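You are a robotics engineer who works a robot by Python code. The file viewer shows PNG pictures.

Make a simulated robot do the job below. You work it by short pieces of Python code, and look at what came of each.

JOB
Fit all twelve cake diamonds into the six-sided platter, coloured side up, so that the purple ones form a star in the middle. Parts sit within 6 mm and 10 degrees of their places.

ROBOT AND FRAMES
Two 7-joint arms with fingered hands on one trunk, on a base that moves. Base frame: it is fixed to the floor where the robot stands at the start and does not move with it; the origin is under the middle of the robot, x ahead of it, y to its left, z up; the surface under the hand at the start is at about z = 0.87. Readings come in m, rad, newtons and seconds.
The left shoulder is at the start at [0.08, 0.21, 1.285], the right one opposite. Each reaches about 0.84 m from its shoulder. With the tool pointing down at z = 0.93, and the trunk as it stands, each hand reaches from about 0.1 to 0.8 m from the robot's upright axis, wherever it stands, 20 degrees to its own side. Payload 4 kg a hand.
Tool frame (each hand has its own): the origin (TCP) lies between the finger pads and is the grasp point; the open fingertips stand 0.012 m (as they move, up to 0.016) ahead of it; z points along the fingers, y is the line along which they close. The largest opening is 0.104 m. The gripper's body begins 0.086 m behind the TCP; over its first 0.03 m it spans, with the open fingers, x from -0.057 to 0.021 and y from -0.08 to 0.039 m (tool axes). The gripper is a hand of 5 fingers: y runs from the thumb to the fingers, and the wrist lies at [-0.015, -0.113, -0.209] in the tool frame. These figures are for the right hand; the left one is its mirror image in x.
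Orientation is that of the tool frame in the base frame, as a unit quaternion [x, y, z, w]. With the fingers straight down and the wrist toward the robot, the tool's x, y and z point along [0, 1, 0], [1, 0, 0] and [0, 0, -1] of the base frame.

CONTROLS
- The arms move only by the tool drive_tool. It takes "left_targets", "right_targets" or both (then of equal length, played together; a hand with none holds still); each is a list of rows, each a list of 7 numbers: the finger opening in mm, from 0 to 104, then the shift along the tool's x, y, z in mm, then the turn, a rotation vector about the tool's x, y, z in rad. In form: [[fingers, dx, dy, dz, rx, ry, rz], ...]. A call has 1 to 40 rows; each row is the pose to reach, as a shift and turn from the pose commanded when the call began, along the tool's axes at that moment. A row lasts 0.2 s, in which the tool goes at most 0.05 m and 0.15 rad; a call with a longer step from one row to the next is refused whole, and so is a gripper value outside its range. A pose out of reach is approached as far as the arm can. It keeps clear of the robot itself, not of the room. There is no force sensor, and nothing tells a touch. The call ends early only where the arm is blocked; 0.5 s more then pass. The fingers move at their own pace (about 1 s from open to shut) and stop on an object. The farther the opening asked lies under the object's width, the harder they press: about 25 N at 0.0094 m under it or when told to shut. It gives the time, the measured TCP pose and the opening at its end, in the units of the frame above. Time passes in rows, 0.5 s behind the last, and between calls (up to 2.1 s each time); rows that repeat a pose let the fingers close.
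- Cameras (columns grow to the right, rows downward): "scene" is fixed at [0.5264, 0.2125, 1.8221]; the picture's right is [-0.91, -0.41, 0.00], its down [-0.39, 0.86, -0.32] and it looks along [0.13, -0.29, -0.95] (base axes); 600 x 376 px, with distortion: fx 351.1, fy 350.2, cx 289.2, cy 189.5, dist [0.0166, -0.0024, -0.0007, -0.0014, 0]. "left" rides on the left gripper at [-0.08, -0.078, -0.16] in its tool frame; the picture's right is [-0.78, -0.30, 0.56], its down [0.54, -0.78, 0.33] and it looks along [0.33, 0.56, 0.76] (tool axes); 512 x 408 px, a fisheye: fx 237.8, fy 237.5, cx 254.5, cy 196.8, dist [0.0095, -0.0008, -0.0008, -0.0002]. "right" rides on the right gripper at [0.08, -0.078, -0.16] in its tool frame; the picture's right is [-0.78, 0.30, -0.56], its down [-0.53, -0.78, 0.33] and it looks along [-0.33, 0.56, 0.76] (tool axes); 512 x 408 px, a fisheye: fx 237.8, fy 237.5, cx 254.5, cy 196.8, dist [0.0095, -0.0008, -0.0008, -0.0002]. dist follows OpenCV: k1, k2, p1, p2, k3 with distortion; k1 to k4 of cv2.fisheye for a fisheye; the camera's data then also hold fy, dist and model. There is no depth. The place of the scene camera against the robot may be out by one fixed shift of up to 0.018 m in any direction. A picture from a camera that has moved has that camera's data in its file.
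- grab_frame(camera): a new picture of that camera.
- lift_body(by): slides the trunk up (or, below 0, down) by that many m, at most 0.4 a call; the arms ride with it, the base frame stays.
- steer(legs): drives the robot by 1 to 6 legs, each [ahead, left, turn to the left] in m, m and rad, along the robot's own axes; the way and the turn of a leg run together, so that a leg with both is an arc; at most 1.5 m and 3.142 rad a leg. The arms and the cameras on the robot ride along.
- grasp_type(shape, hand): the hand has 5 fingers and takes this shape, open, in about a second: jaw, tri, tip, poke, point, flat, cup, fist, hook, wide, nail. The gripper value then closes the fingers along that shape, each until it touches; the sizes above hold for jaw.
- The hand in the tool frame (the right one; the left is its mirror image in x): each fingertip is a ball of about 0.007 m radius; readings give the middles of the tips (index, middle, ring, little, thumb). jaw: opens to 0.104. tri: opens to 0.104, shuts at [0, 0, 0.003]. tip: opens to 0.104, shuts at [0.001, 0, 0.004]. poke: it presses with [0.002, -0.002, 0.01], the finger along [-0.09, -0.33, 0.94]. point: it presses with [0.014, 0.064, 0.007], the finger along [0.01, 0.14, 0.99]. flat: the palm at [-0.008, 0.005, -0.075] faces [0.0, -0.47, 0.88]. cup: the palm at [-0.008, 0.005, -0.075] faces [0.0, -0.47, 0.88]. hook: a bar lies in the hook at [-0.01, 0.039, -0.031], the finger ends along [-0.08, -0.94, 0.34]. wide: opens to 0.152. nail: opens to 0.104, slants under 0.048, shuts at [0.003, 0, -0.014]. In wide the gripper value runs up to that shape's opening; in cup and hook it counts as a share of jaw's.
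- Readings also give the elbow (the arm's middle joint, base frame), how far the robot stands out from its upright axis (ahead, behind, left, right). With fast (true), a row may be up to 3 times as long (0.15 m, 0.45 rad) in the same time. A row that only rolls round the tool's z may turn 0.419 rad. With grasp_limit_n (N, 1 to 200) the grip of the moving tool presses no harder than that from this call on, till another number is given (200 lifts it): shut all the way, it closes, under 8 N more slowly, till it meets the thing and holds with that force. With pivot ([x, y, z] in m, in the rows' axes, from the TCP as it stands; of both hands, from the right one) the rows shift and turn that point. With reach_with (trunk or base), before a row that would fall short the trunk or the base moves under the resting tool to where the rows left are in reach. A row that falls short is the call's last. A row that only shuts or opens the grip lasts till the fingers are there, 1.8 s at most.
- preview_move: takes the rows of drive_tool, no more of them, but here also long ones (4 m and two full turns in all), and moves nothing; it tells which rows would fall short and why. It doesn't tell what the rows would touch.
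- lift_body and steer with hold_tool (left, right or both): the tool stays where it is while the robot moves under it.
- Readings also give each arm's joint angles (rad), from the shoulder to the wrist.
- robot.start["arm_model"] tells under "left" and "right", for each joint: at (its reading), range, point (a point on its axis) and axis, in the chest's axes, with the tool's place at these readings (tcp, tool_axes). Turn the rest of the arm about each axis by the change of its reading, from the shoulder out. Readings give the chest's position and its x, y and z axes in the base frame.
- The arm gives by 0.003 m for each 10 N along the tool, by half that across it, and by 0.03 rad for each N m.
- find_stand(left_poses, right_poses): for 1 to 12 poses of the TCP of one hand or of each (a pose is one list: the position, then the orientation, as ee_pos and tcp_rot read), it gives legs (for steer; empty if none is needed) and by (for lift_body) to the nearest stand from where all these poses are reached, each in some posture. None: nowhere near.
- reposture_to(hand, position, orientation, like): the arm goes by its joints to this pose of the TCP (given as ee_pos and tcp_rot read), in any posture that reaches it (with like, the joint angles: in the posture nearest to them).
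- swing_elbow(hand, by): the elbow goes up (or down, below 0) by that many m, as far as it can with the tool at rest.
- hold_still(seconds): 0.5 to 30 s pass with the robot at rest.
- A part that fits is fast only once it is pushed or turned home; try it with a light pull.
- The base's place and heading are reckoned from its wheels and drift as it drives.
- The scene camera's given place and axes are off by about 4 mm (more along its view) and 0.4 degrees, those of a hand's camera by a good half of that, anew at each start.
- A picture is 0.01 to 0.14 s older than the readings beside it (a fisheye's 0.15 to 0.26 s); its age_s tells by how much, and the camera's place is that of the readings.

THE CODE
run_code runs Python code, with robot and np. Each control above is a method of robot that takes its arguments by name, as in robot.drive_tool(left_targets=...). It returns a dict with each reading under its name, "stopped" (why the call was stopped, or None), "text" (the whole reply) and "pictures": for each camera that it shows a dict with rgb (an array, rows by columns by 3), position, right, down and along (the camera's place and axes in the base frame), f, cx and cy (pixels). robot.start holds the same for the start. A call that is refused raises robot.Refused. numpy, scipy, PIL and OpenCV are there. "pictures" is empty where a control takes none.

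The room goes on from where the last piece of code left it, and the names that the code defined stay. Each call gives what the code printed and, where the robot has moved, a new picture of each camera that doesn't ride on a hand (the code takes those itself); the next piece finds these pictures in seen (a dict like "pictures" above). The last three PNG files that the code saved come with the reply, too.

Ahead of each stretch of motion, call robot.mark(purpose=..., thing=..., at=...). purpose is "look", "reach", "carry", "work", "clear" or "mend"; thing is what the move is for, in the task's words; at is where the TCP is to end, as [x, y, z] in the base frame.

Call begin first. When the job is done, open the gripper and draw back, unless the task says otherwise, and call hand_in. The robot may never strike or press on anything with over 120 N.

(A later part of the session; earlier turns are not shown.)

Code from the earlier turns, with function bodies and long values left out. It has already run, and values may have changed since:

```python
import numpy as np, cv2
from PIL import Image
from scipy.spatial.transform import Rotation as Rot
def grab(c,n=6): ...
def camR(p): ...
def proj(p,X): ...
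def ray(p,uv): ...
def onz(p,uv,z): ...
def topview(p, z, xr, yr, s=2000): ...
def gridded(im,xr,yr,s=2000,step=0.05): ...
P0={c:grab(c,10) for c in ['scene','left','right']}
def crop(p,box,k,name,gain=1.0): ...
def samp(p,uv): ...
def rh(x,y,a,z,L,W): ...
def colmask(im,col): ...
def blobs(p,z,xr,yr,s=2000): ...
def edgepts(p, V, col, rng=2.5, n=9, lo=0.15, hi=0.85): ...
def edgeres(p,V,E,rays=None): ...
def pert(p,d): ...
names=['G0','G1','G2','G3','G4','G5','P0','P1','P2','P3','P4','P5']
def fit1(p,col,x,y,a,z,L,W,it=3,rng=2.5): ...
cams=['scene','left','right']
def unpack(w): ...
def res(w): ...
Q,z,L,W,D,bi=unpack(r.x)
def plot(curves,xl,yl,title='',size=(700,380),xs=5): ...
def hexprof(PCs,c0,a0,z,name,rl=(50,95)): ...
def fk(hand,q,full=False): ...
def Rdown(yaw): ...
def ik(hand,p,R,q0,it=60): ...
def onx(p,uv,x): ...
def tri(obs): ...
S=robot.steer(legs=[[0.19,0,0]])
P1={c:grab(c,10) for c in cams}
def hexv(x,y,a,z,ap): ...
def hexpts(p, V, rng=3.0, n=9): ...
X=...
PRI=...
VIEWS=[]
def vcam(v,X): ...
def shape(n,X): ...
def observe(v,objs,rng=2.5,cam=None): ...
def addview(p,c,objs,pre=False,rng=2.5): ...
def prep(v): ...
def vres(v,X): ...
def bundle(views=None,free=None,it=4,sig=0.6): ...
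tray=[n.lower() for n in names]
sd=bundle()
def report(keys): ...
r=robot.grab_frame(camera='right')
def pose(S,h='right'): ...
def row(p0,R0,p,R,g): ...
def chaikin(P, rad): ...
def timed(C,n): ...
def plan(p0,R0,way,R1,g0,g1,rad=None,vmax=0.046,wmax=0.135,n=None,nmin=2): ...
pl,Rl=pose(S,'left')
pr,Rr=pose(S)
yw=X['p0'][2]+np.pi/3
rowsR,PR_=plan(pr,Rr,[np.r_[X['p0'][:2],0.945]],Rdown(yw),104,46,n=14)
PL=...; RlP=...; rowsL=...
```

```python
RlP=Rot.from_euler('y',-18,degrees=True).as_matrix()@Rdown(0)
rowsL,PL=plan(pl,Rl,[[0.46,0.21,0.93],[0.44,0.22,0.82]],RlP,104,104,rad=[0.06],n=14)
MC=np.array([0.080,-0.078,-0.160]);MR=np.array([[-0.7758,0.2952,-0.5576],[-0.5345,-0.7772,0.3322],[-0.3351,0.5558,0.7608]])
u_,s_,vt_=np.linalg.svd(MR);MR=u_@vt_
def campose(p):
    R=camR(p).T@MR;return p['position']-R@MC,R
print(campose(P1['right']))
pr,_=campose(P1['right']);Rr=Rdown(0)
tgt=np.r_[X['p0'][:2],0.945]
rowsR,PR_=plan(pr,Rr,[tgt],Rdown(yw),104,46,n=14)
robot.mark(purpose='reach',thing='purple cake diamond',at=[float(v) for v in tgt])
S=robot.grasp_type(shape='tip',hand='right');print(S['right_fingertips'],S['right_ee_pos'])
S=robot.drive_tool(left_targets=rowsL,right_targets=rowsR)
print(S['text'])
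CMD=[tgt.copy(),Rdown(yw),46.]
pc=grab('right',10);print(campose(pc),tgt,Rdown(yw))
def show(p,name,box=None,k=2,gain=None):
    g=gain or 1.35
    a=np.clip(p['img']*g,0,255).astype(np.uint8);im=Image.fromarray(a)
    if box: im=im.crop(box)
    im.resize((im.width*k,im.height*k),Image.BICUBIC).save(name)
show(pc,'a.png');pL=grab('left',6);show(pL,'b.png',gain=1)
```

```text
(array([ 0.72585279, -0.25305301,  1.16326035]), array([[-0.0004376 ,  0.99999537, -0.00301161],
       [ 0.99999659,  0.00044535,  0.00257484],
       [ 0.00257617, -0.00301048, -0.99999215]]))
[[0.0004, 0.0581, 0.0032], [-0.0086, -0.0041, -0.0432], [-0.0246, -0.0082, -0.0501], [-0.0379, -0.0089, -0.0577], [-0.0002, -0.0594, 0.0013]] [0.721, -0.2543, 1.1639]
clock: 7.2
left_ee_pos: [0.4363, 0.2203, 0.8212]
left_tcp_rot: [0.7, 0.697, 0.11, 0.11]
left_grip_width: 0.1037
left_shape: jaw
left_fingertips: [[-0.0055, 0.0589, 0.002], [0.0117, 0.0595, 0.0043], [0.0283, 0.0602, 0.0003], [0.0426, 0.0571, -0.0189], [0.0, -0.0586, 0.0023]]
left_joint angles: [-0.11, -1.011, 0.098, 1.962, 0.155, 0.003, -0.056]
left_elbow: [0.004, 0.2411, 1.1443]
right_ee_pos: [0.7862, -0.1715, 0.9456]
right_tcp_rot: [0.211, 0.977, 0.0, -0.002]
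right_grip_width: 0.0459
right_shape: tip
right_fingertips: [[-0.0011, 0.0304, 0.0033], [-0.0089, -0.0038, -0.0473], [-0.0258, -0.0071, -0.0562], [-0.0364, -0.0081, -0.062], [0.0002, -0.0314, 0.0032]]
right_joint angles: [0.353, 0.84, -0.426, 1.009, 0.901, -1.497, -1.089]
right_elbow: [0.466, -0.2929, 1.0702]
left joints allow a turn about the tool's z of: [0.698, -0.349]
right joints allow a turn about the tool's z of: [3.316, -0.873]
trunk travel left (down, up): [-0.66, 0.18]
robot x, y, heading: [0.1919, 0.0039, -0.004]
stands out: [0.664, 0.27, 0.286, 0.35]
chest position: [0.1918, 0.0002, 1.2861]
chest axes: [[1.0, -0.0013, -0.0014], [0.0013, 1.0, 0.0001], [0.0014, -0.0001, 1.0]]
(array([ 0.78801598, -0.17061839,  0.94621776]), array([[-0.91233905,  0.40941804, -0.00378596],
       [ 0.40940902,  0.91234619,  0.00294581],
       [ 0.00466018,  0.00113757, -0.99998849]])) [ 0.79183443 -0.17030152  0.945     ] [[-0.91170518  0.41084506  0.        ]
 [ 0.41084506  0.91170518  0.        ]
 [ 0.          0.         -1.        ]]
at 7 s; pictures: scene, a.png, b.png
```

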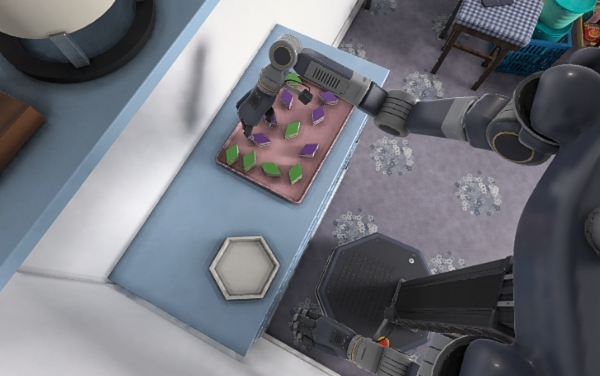

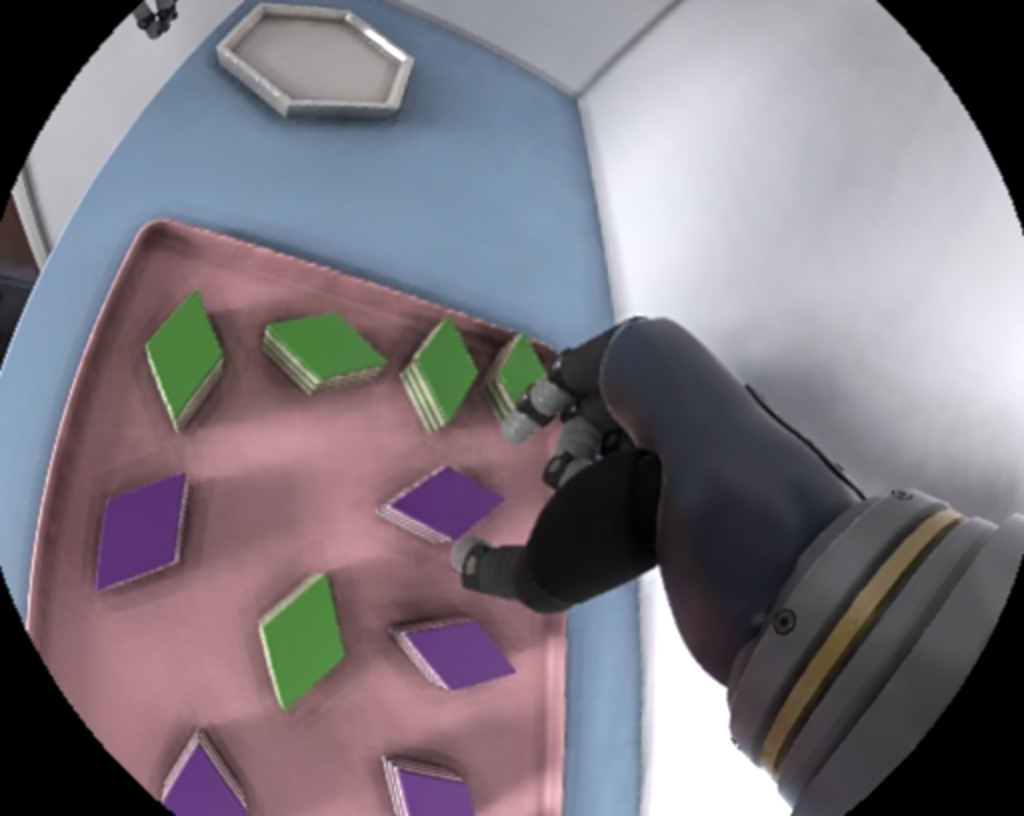

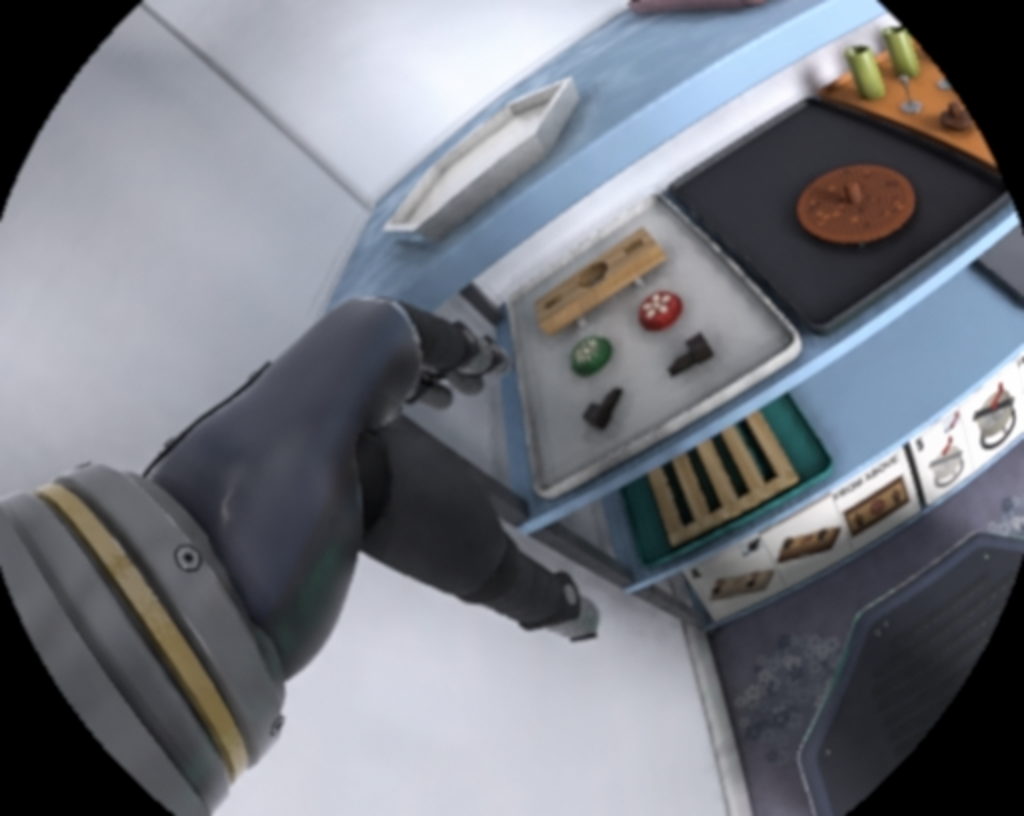

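```python
for k in PRI:
    if k[0]=='v': PRI[k]=(0,[.0008]*3+[.002]*3)
v=addview(pc,'right',tray+['plat'],rng=5);PRI[v['id']]=(0,[.0008]*3+[.002]*3)
ps=grab('scene',8);v2=addview(ps,'scene',['plat'])
for rep in range(3):
    sd=bundle()
    observe(v,v['objs'])
sd=bundle()
report(['mr','ml','ms','pre','zt','LW','bias','rim','plat']+tray+[v['id']])
print({n:(len(r),round(float(np.sqrt(np.mean(r**2))),2)) for n,r in vres(v,X).items()})
def overlay(p,q,polys,name,box,k=5,gain=1.35,balls=()):
    a=np.clip(p['img']*gain,0,255).astype(np.uint8);im=Image.fromarray(a).crop(box);im=np.array(im.resize((im.width*k,im.height*k),Image.BICUBIC))
    T=lambda u:(((u-np.array(box[:2])+0.5)*k-0.5)*16).astype(np.int32)
    for V,col in polys:
        pts=np.vstack([np.linspace(V[i],V[(i+1)%len(V)],8) for i in range(len(V))]);cv2.polylines(im,[T(proj(q,pts))],True,col,1,cv2.LINE_AA,4)
    for c,r_ in balls:
        d=c-q['position'];d/=np.linalg.norm(d);e1=np.cross(d,[1,0,0]);e1/=np.linalg.norm(e1);e2=np.cross(d,e1);t=np.linspace(0,2*np.pi,40)[:,None]
        cv2.polylines(im,[T(proj(q,c+r_*(np.cos(t)*e1+np.sin(t)*e2)))],True,(255,0,0),1,cv2.LINE_AA,4)
    if name: Image.fromarray(im).save(name)
    return im
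q=vcam(v,X);tp,tR=campose(pert(pc,X[v['id']]))
ft=np.array(S['right_fingertips'])
overlay(pc,q,[(shape(n,X),(255,255,0)) for n in tray]+[(shape(n,X)-[0,0,0.02],(0,255,255)) for n in tray],'a.png',(120,140,310,330),6,balls=[(tp+tR@ft[i],0.007) for i in (0,4)])
overlay(pc,q,[(shape('plat',X),(255,255,0))],'b.png',(95,0,225,75),8)
overlay(pL,vcam({'p':pL,'c':'left'},X),[(shape('plat',X),(255,255,0))],'c.png',(180,25,310,135),8,gain=1)
```

```text
mr [ 0.0025 -0.0005 -0.0011 -0.001   0.0001 -0.0017] [0.0012 0.0012 0.0013 0.0023 0.0021 0.0024]
ml [ 0.0009  0.0004  0.0017 -0.0005 -0.0009  0.0026] [0.0014 0.0013 0.0014 0.0025 0.0023 0.0024]
ms [-0.0038 -0.0003 -0.0095  0.0062  0.0025  0.0017] [0.0045 0.0036 0.0039 0.0037 0.0046 0.0029]
pre [ 0.0021 -0.0004  0.0005  0.0005  0.0007 -0.0003] [0.0013 0.0016 0.0008 0.0016 0.0013 0.0019]
zt [0.9002] [0.0022]
LW [0.064  0.0368] [0.0005 0.0003]
bias [ 0.0347 -0.0717  0.0509] [0.0545 0.0434 0.0521]
rim [0.889 0.079] [0.0024 0.0004]
plat [0.669  0.1711] -3.1 [1.3 1.7]
g0 [ 0.8438 -0.0956] -87.9 [1.4 1.2]
g1 [ 0.791  -0.0986] 90.0 [1.2 1.1]
g2 [ 0.724  -0.1013] -5.4 [1.1 1.1]
g3 [ 0.6561 -0.1183] -85.5 [1.1 1.1]
g4 [ 0.7204 -0.2385] 72.2 [1.1 1.2]
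g5 [ 0.7929 -0.3981] -1.8 [1.5 1.8]
p0 [ 0.792  -0.1724] 6.4 [1.3 1.1]
p1 [ 0.7965 -0.2485] -22.3 [1.3 1.3]
p2 [ 0.7791 -0.3285] -52.4 [1.3 1.5]
p3 [ 0.6491 -0.199 ] 56.5 [1.1 1.1]
p4 [ 0.6705 -0.3167] 87.0 [1.2 1.4]
p5 [ 0.6655 -0.3828] 3.2 [1.3 1.6]
v5 [ 0.0001  0.0002 -0.0001  0.0002 -0.0003  0.0006] [0.0007 0.0007 0.0007 0.0017 0.0017 0.0014]
{'g0': (21, 0.85), 'g1': (36, 0.4), 'g2': (36, 0.42), 'g3': (36, 0.3), 'g4': (36, 0.13), 'p0': (36, 0.22), 'p1': (36, 0.32), 'p3': (36, 0.38), 'plat': (26, 0.3)}
at 7 s; pictures: a.png, b.png, c.png
```

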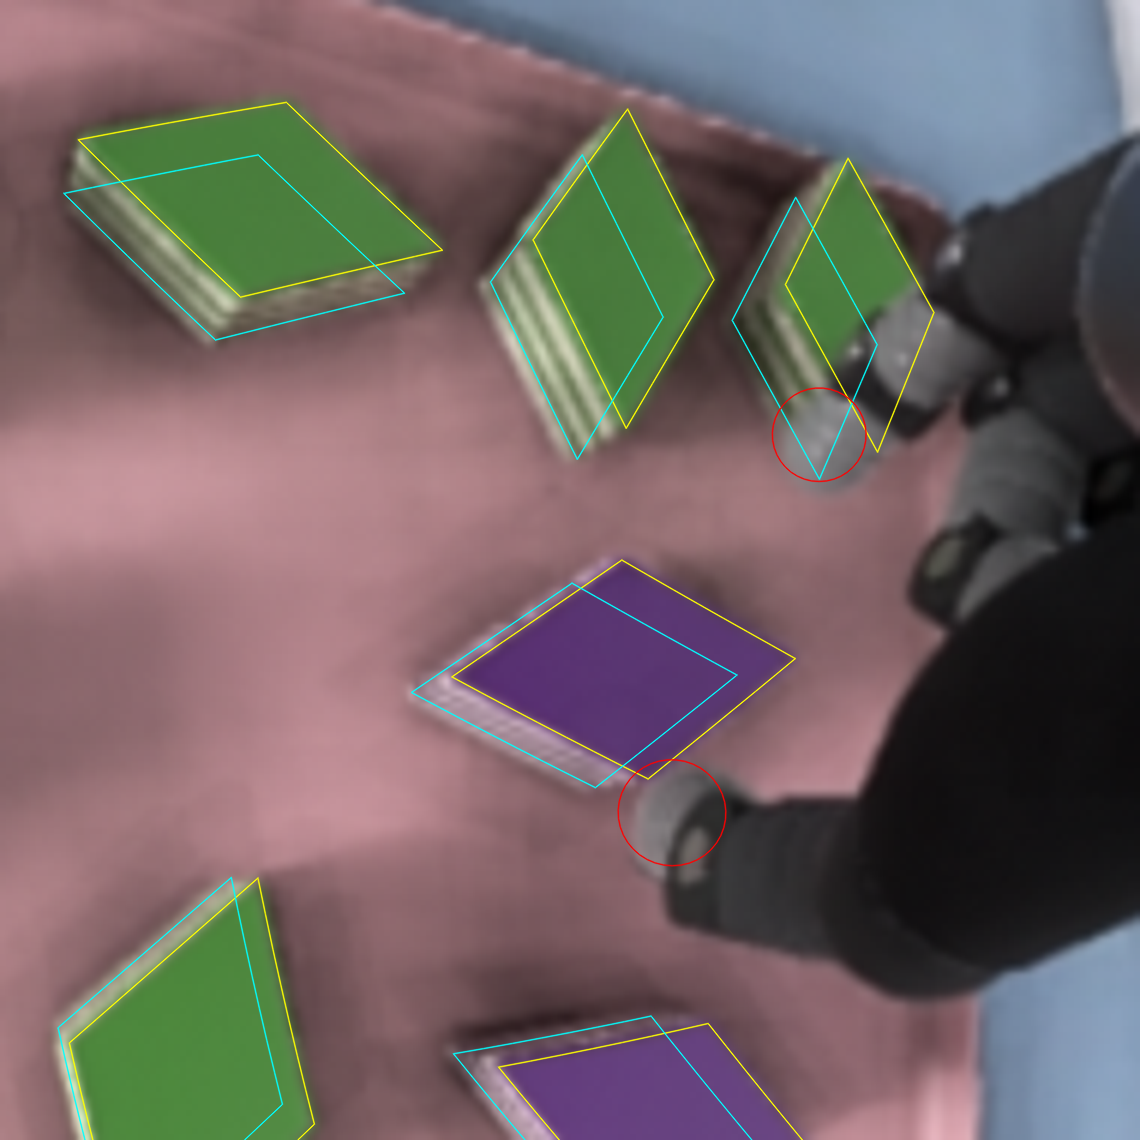

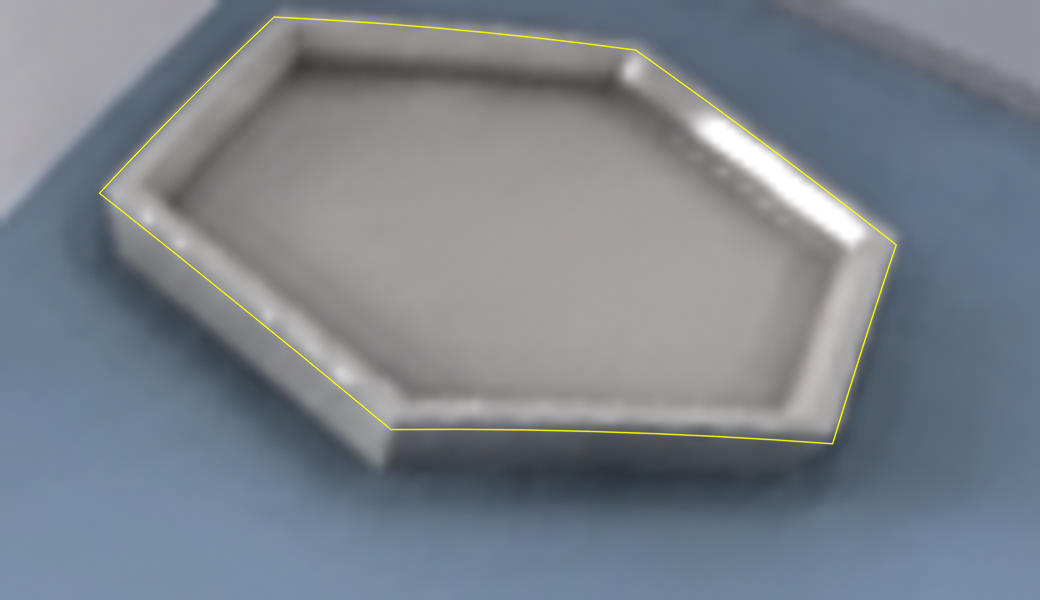

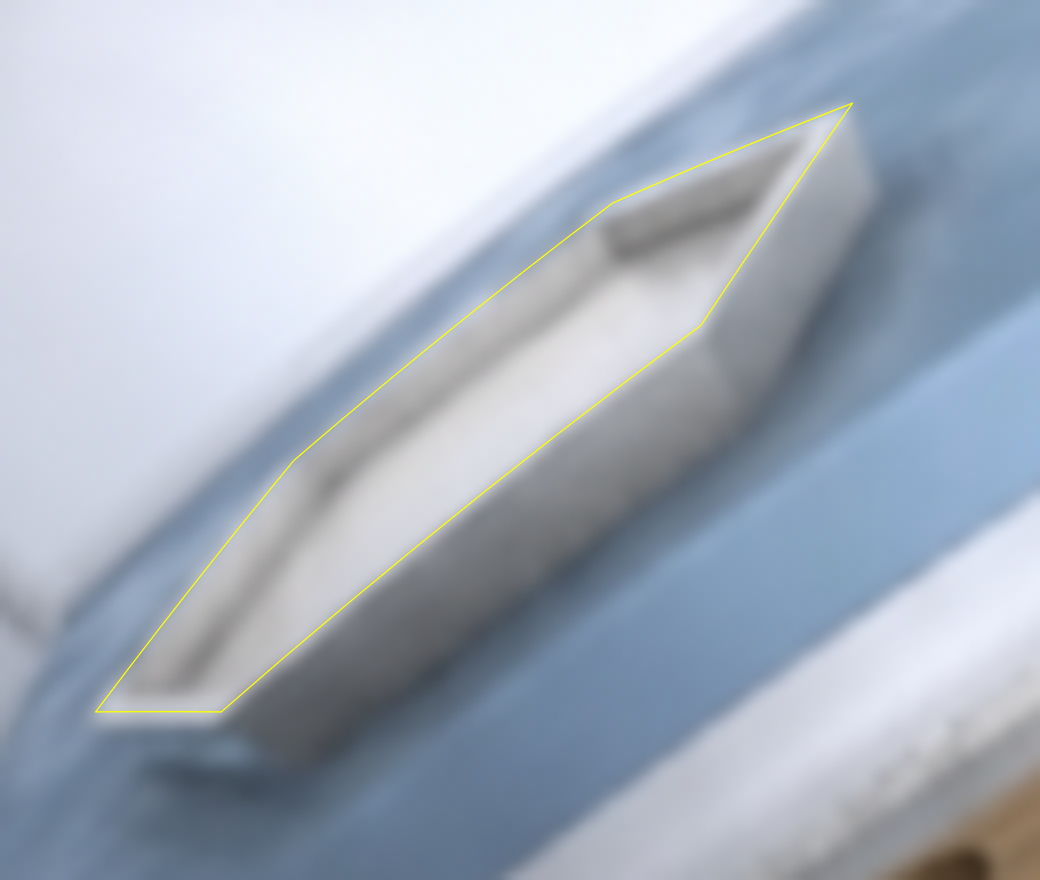

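```python
def cur():
    p=robot.grab_frame(camera='right')['pictures']['right'];return campose(p)
def yawof(R): return np.arctan2(R[1,1],R[0,1])
MID=np.array([-0.0005,-0.0005,0.])
p0_,R0_=cur()
yw=X['p0'][2]+np.pi/3;Rt=Rdown(yw);tgt=np.r_[X['p0'][:2],0.8988]-Rt@MID
rows,_=plan(p0_,R0_,[tgt+[0,0,0.02],tgt],Rt,46,46,rad=[0.012],n=4)
print(np.round(rows,3))
robot.mark(purpose='reach',thing='purple cake diamond',at=[float(v) for v in tgt])
S=robot.drive_tool(right_targets=rows)
pc=grab('right',10);print(S['right_ee_pos'],S['right_fingertips'],S['stopped'],campose(pc),tgt)
v=addview(pc,'right',tray+['plat'],rng=5);PRI[v['id']]=(0,[.0008]*3+[.002]*3)
for rep in range(2):
    sd=bundle();observe(v,v['objs'])
sd=bundle()
report(['mr','zt','LW','bias','rim','plat','p0',v['id']])
print({n:(len(r),round(float(np.sqrt(np.mean(r**2))),2)) for n,r in vres(v,X).items()})
q=vcam(v,X);tp,tR=campose(pert(pc,X[v['id']]));ft=np.array(S['right_fingertips'])
overlay(pc,q,[(shape(n,X),(255,255,0)) for n in tray]+[(shape(n,X)-[0,0,0.022],(0,255,255)) for n in tray],'a.png',(160,150,310,310),7,balls=[(tp+tR@ft[i],0.007) for i in (0,4)])
```

```text
[[46.    -1.001  0.126  6.905  0.    -0.002 -0.003]
 [46.    -3.227  0.403 23.6    0.001 -0.003 -0.006]
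 [46.    -4.034  0.485 40.422  0.001 -0.005 -0.009]
 [46.    -4.066  0.477 47.4    0.001 -0.005 -0.009]]
[0.7917, -0.1714, 0.8992] [[-0.0011, 0.0304, 0.0033], [-0.0089, -0.0038, -0.0473], [-0.0252, -0.0065, -0.0556], [-0.0364, -0.0081, -0.062], [0.0002, -0.0314, 0.0032]] None (array([ 0.79185993, -0.17100232,  0.89930299]), array([[-0.91565533,  0.40196422, -0.00028564],
       [ 0.40196388,  0.91565514,  0.00083554],
       [ 0.00059741,  0.00065025, -0.99999961]])) [ 0.79174127 -0.17170862  0.8988    ]
mr [ 0.0026 -0.0006 -0.0011 -0.0018 -0.0011 -0.0019] [0.0012 0.0011 0.0013 0.0021 0.0019 0.0023]
zt [0.9001] [0.0019]
LW [0.0639 0.0369] [0.0004 0.0002]
bias [ 0.0314 -0.0768  0.0447] [0.0517 0.0371 0.044 ]
rim [0.8891 0.0789] [0.0021 0.0004]
plat [0.6685 0.1711] -3.1 [1.3 1.5]
p0 [ 0.7916 -0.1723] 6.5 [1.1 1. ]
v7 [ 0.     -0.      0.0001 -0.0008  0.0001  0.    ] [0.0006 0.0006 0.0006 0.0016 0.0016 0.0012]
{'g0': (17, 0.79), 'g1': (36, 0.74), 'g2': (36, 0.67), 'g3': (36, 0.42), 'g4': (36, 0.17), 'p0': (36, 0.55), 'p1': (35, 0.35), 'p3': (36, 0.49), 'plat': (9, 0.12)}
at 8 s; pictures: scene, a.png
```

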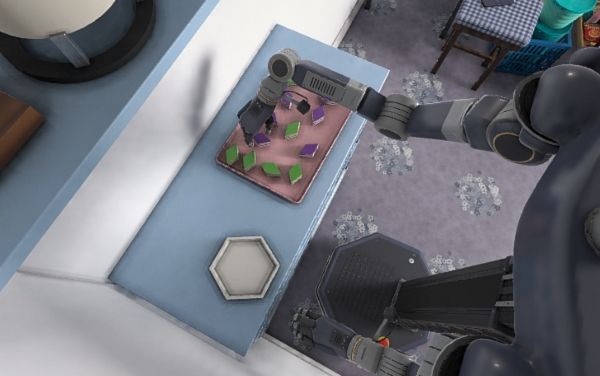

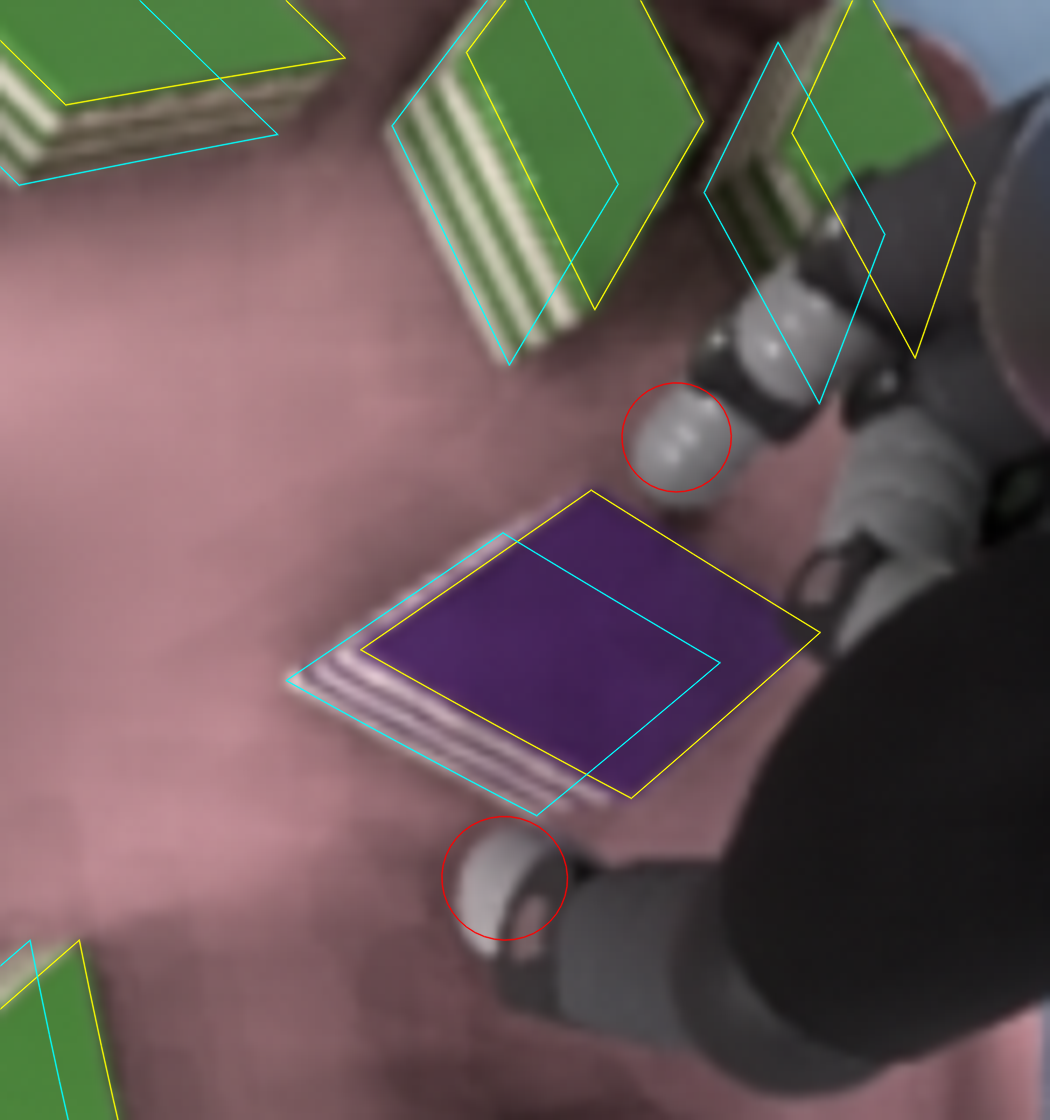

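```python
pb=pc
S=robot.drive_tool(right_targets=[[0,0,0,0,0,0,0]],grasp_limit_n=6)
pc=grab('right',10);print(S['clock'],S['right_grip_width'],S['right_ee_pos'],S['right_fingertips'],S['stopped'],campose(pc))
q=vcam({'p':pc,'c':'right'},X);tp,tR=campose(pc);ft=np.array(S['right_fingertips'])
overlay(pc,q,[(shape(n,X),(255,255,0)) for n in tray]+[(shape(n,X)-[0,0,0.022],(0,255,255)) for n in tray],'a.png',(180,190,300,310),9,gain=1.6,balls=[(tp+tR@ft[i],0.007) for i in (0,4)])
```

```text
10.0 0.0293 [0.7913, -0.1725, 0.8982] [[0.0003, 0.021, 0.0037], [-0.0094, -0.0033, -0.0522], [-0.0246, -0.0068, -0.0596], [-0.0359, -0.0069, -0.0664], [0.0001, -0.0227, 0.0031]] None (array([ 0.79195756, -0.17160848,  0.89944072]), array([[-0.91545808,  0.4024133 ,  0.00020422],
       [ 0.40241335,  0.91545795,  0.00049295],
       [ 0.00001142,  0.00053346, -0.99999986]]))
at 10 s; pictures: scene, a.png
```

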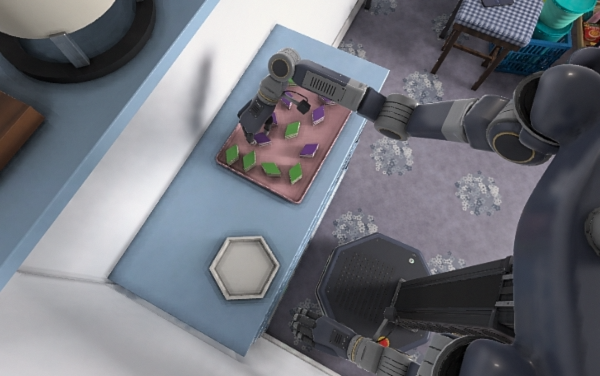

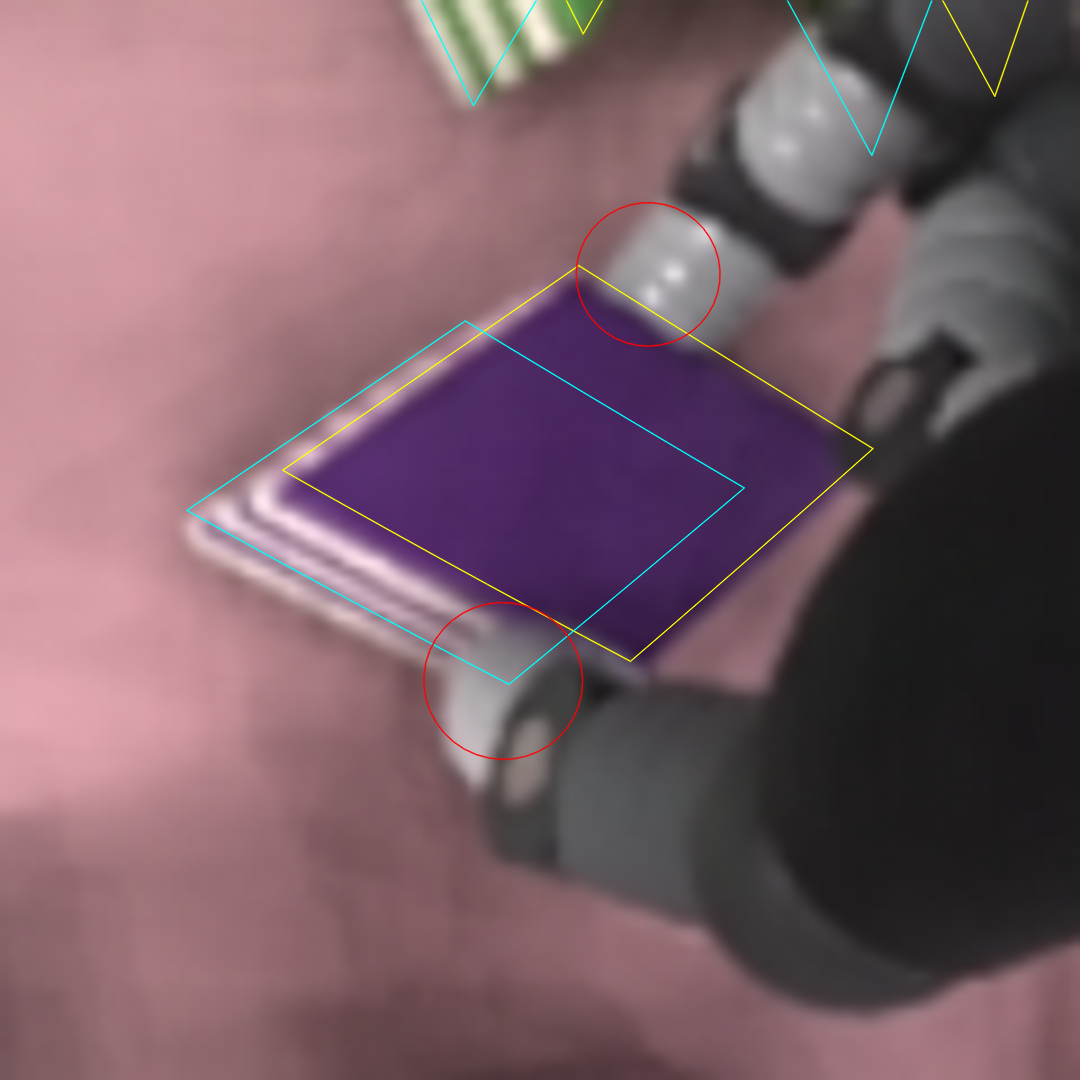

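```python
CELL=0.0403
def slot(n):
    k=int(n[1]);x,y,a=X['plat']
    if n[0]=='P': an=a+k*np.pi/3;r_=CELL*np.sqrt(3)/2;lg=an
    else: an=a+k*np.pi/3+np.pi/6;r_=1.5*CELL;lg=an+np.pi/2
    return np.array([x+r_*np.cos(an),y+r_*np.sin(an),lg])
p0_,R0_=cur()
s=slot('P0');Rt=Rdown(X['plat'][2]+np.pi/3);tgt=np.r_[s[:2],0.931]-Rt@np.array([0,-0.002,0])
rows,Pn=plan(p0_,R0_,[np.r_[p0_[:2],0.955],np.r_[tgt[:2],0.955],tgt],Rt,0,0,rad=[(0.032,0.06),(0.08,0.024)])
print(np.round(Pn,3))
robot.mark(purpose='carry',thing='purple cake diamond',at=[float(v) for v in np.r_[tgt[:2],0.898]])
S=robot.drive_tool(right_targets=rows)
pc=grab('right',10);print(S['clock'],S['right_grip_width'],S['right_ee_pos'],S['right_fingertips'],S['stopped'],campose(pc)[0],tgt,S['right_elbow'])
pL=grab('left',8)
show(pc,'a.png',(130,130,350,350),5,1.2);show(pL,'b.png',(160,0,330,150),6,1)
```

```text
[[ 0.792 -0.172  0.911]
 [ 0.79  -0.165  0.941]
 [ 0.78  -0.125  0.955]
 [ 0.769 -0.081  0.955]
 [ 0.758 -0.037  0.955]
 [ 0.746  0.007  0.955]
 [ 0.735  0.051  0.955]
 [ 0.724  0.095  0.955]
 [ 0.713  0.137  0.952]
 [ 0.706  0.166  0.941]
 [ 0.704  0.171  0.931]]
13.4 0.0001 [0.704, 0.171, 0.9295] [[0.0016, 0.0042, 0.0044], [-0.0083, -0.0022, -0.059], [-0.0245, -0.005, -0.0646], [-0.0367, -0.0055, -0.0708], [0.0002, -0.0058, 0.0029]] None [0.7039343  0.17009448 0.92903956] [0.70448301 0.17094776 0.931     ] [0.4665, -0.1547, 1.0628]
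at 13 s; pictures: scene, a.png, b.png
```

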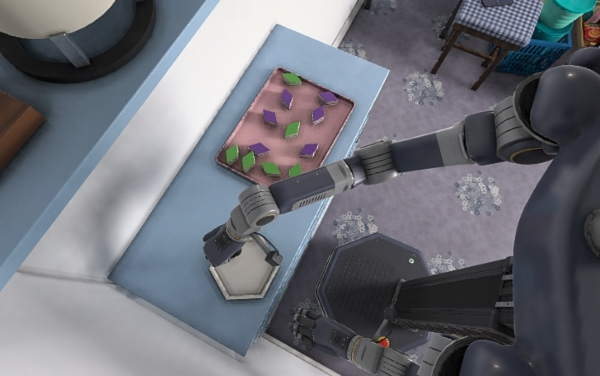

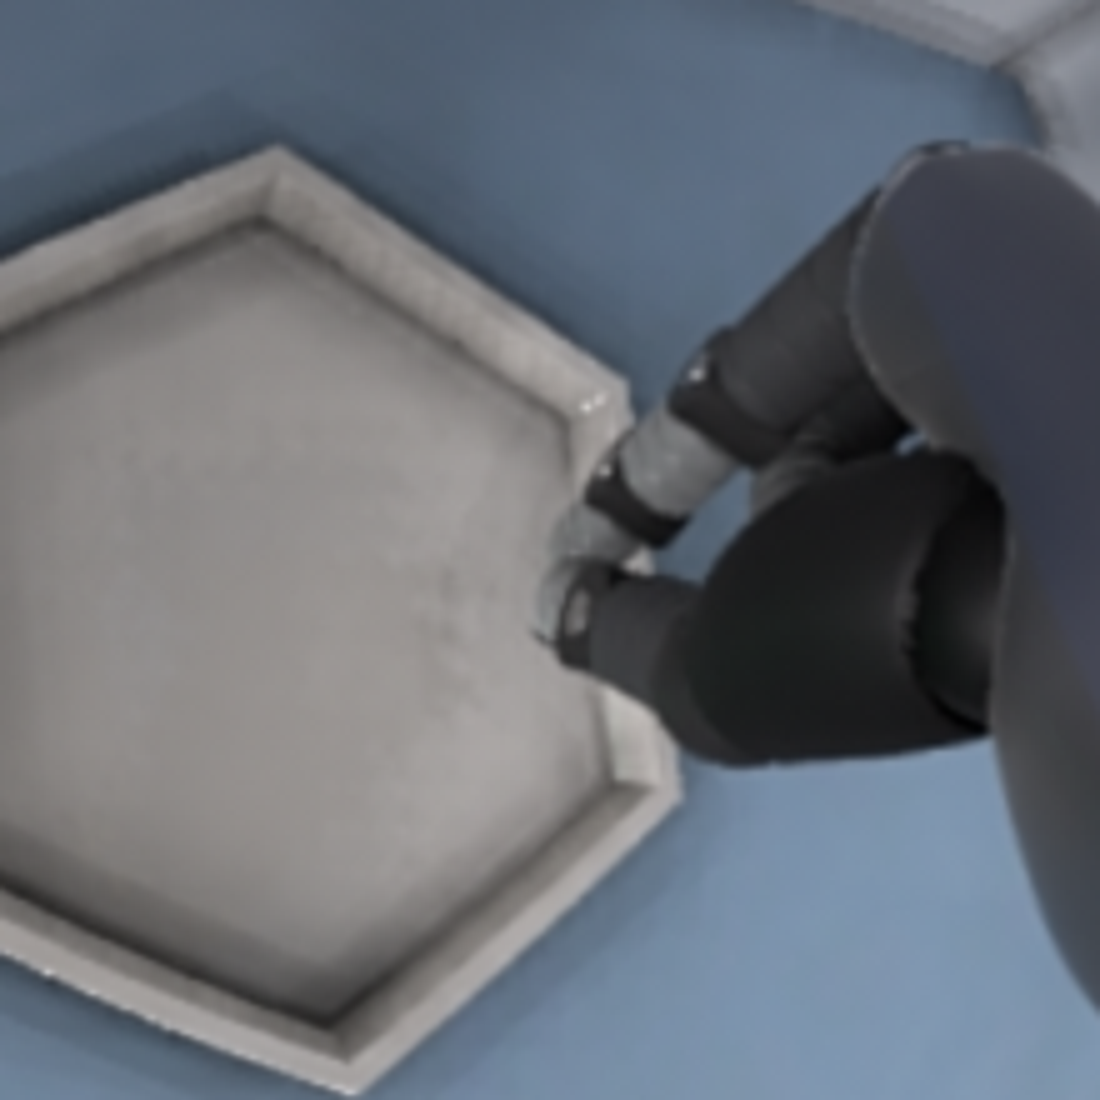

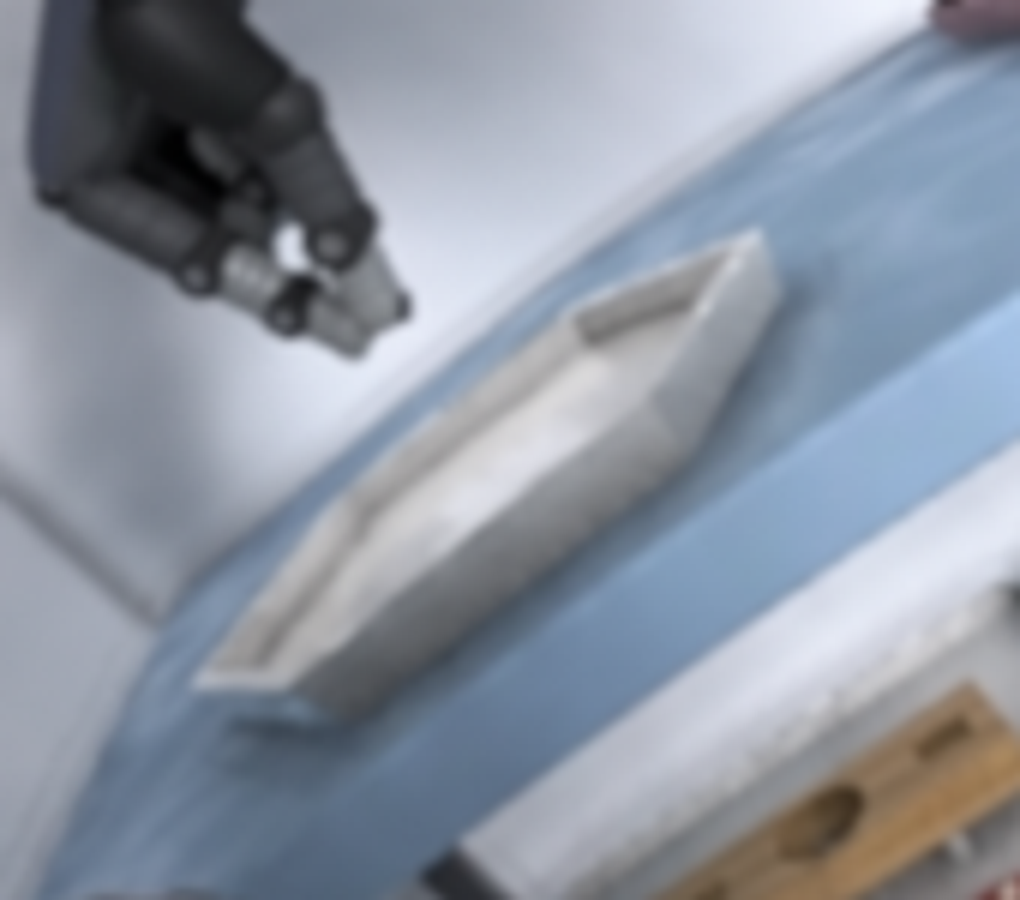

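```python
ps=grab('scene',10)
qs=vcam({'p':ps,'c':'scene'},X)
print([(b[0],round(b[1],4),round(b[2],4),round(np.degrees(b[3]),1),round(b[4])) for b in blobs(dict(qs,rgb=ps['rgb']),0.9,(0.58,0.9),(-0.45,-0.04))])
overlay(ps,qs,[(shape(n,X),(255,255,0)) for n in tray],'a.png',(210,60,360,210),7,gain=1.1)
qL=vcam({'p':pL,'c':'left'},X);tp,tR=campose(pc);ft=np.array(S['right_fingertips'])
hv=lambda z,ap:hexv(*X['plat'],z,ap)
overlay(pL,qL,[(hv(0.889,0.079),(255,255,0)),(hv(0.870,0.079),(0,255,255))],'b.png',(180,20,300,130),9,gain=1,balls=[(tp+tR@ft[i],0.007) for i in (0,4)])
q=vcam({'p':pc,'c':'right'},X)
overlay(pc,q,[(hv(0.889,0.079),(255,255,0)),(hv(0.889,0.071),(255,0,255)),(hv(0.877,0.071),(0,255,255))],'c.png',(70,145,290,360),5,gain=1.2,balls=[(tp+tR@ft[i],0.007) for i in (0,4)])
```

```text
[('G', np.float64(0.8428), np.float64(-0.0953), np.float64(-87.9), 910), ('G', np.float64(0.7918), np.float64(-0.3978), np.float64(-2.2), 961), ('G', np.float64(0.7911), np.float64(-0.096), np.float64(-86.7), 960), ('G', np.float64(0.7236), np.float64(-0.1009), np.float64(-4.6), 907), ('G', np.float64(0.7195), np.float64(-0.2381), np.float64(72.6), 889), ('G', np.float64(0.657), np.float64(-0.1224), np.float64(75.2), 692), ('P', np.float64(0.7955), np.float64(-0.2477), np.float64(-22.0), 871), ('P', np.float64(0.7801), np.float64(-0.1414), np.float64(12.9), 880), ('P', np.float64(0.7781), np.float64(-0.3272), np.float64(-54.6), 901), ('P', np.float64(0.6647), np.float64(-0.3827), np.float64(7.7), 1048), ('P', np.float64(0.6701), np.float64(-0.3165), np.float64(85.6), 935), ('P', np.float64(0.6485), np.float64(-0.1984), np.float64(55.5), 901)]
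at 13 s; pictures: a.png, b.png, c.png
```

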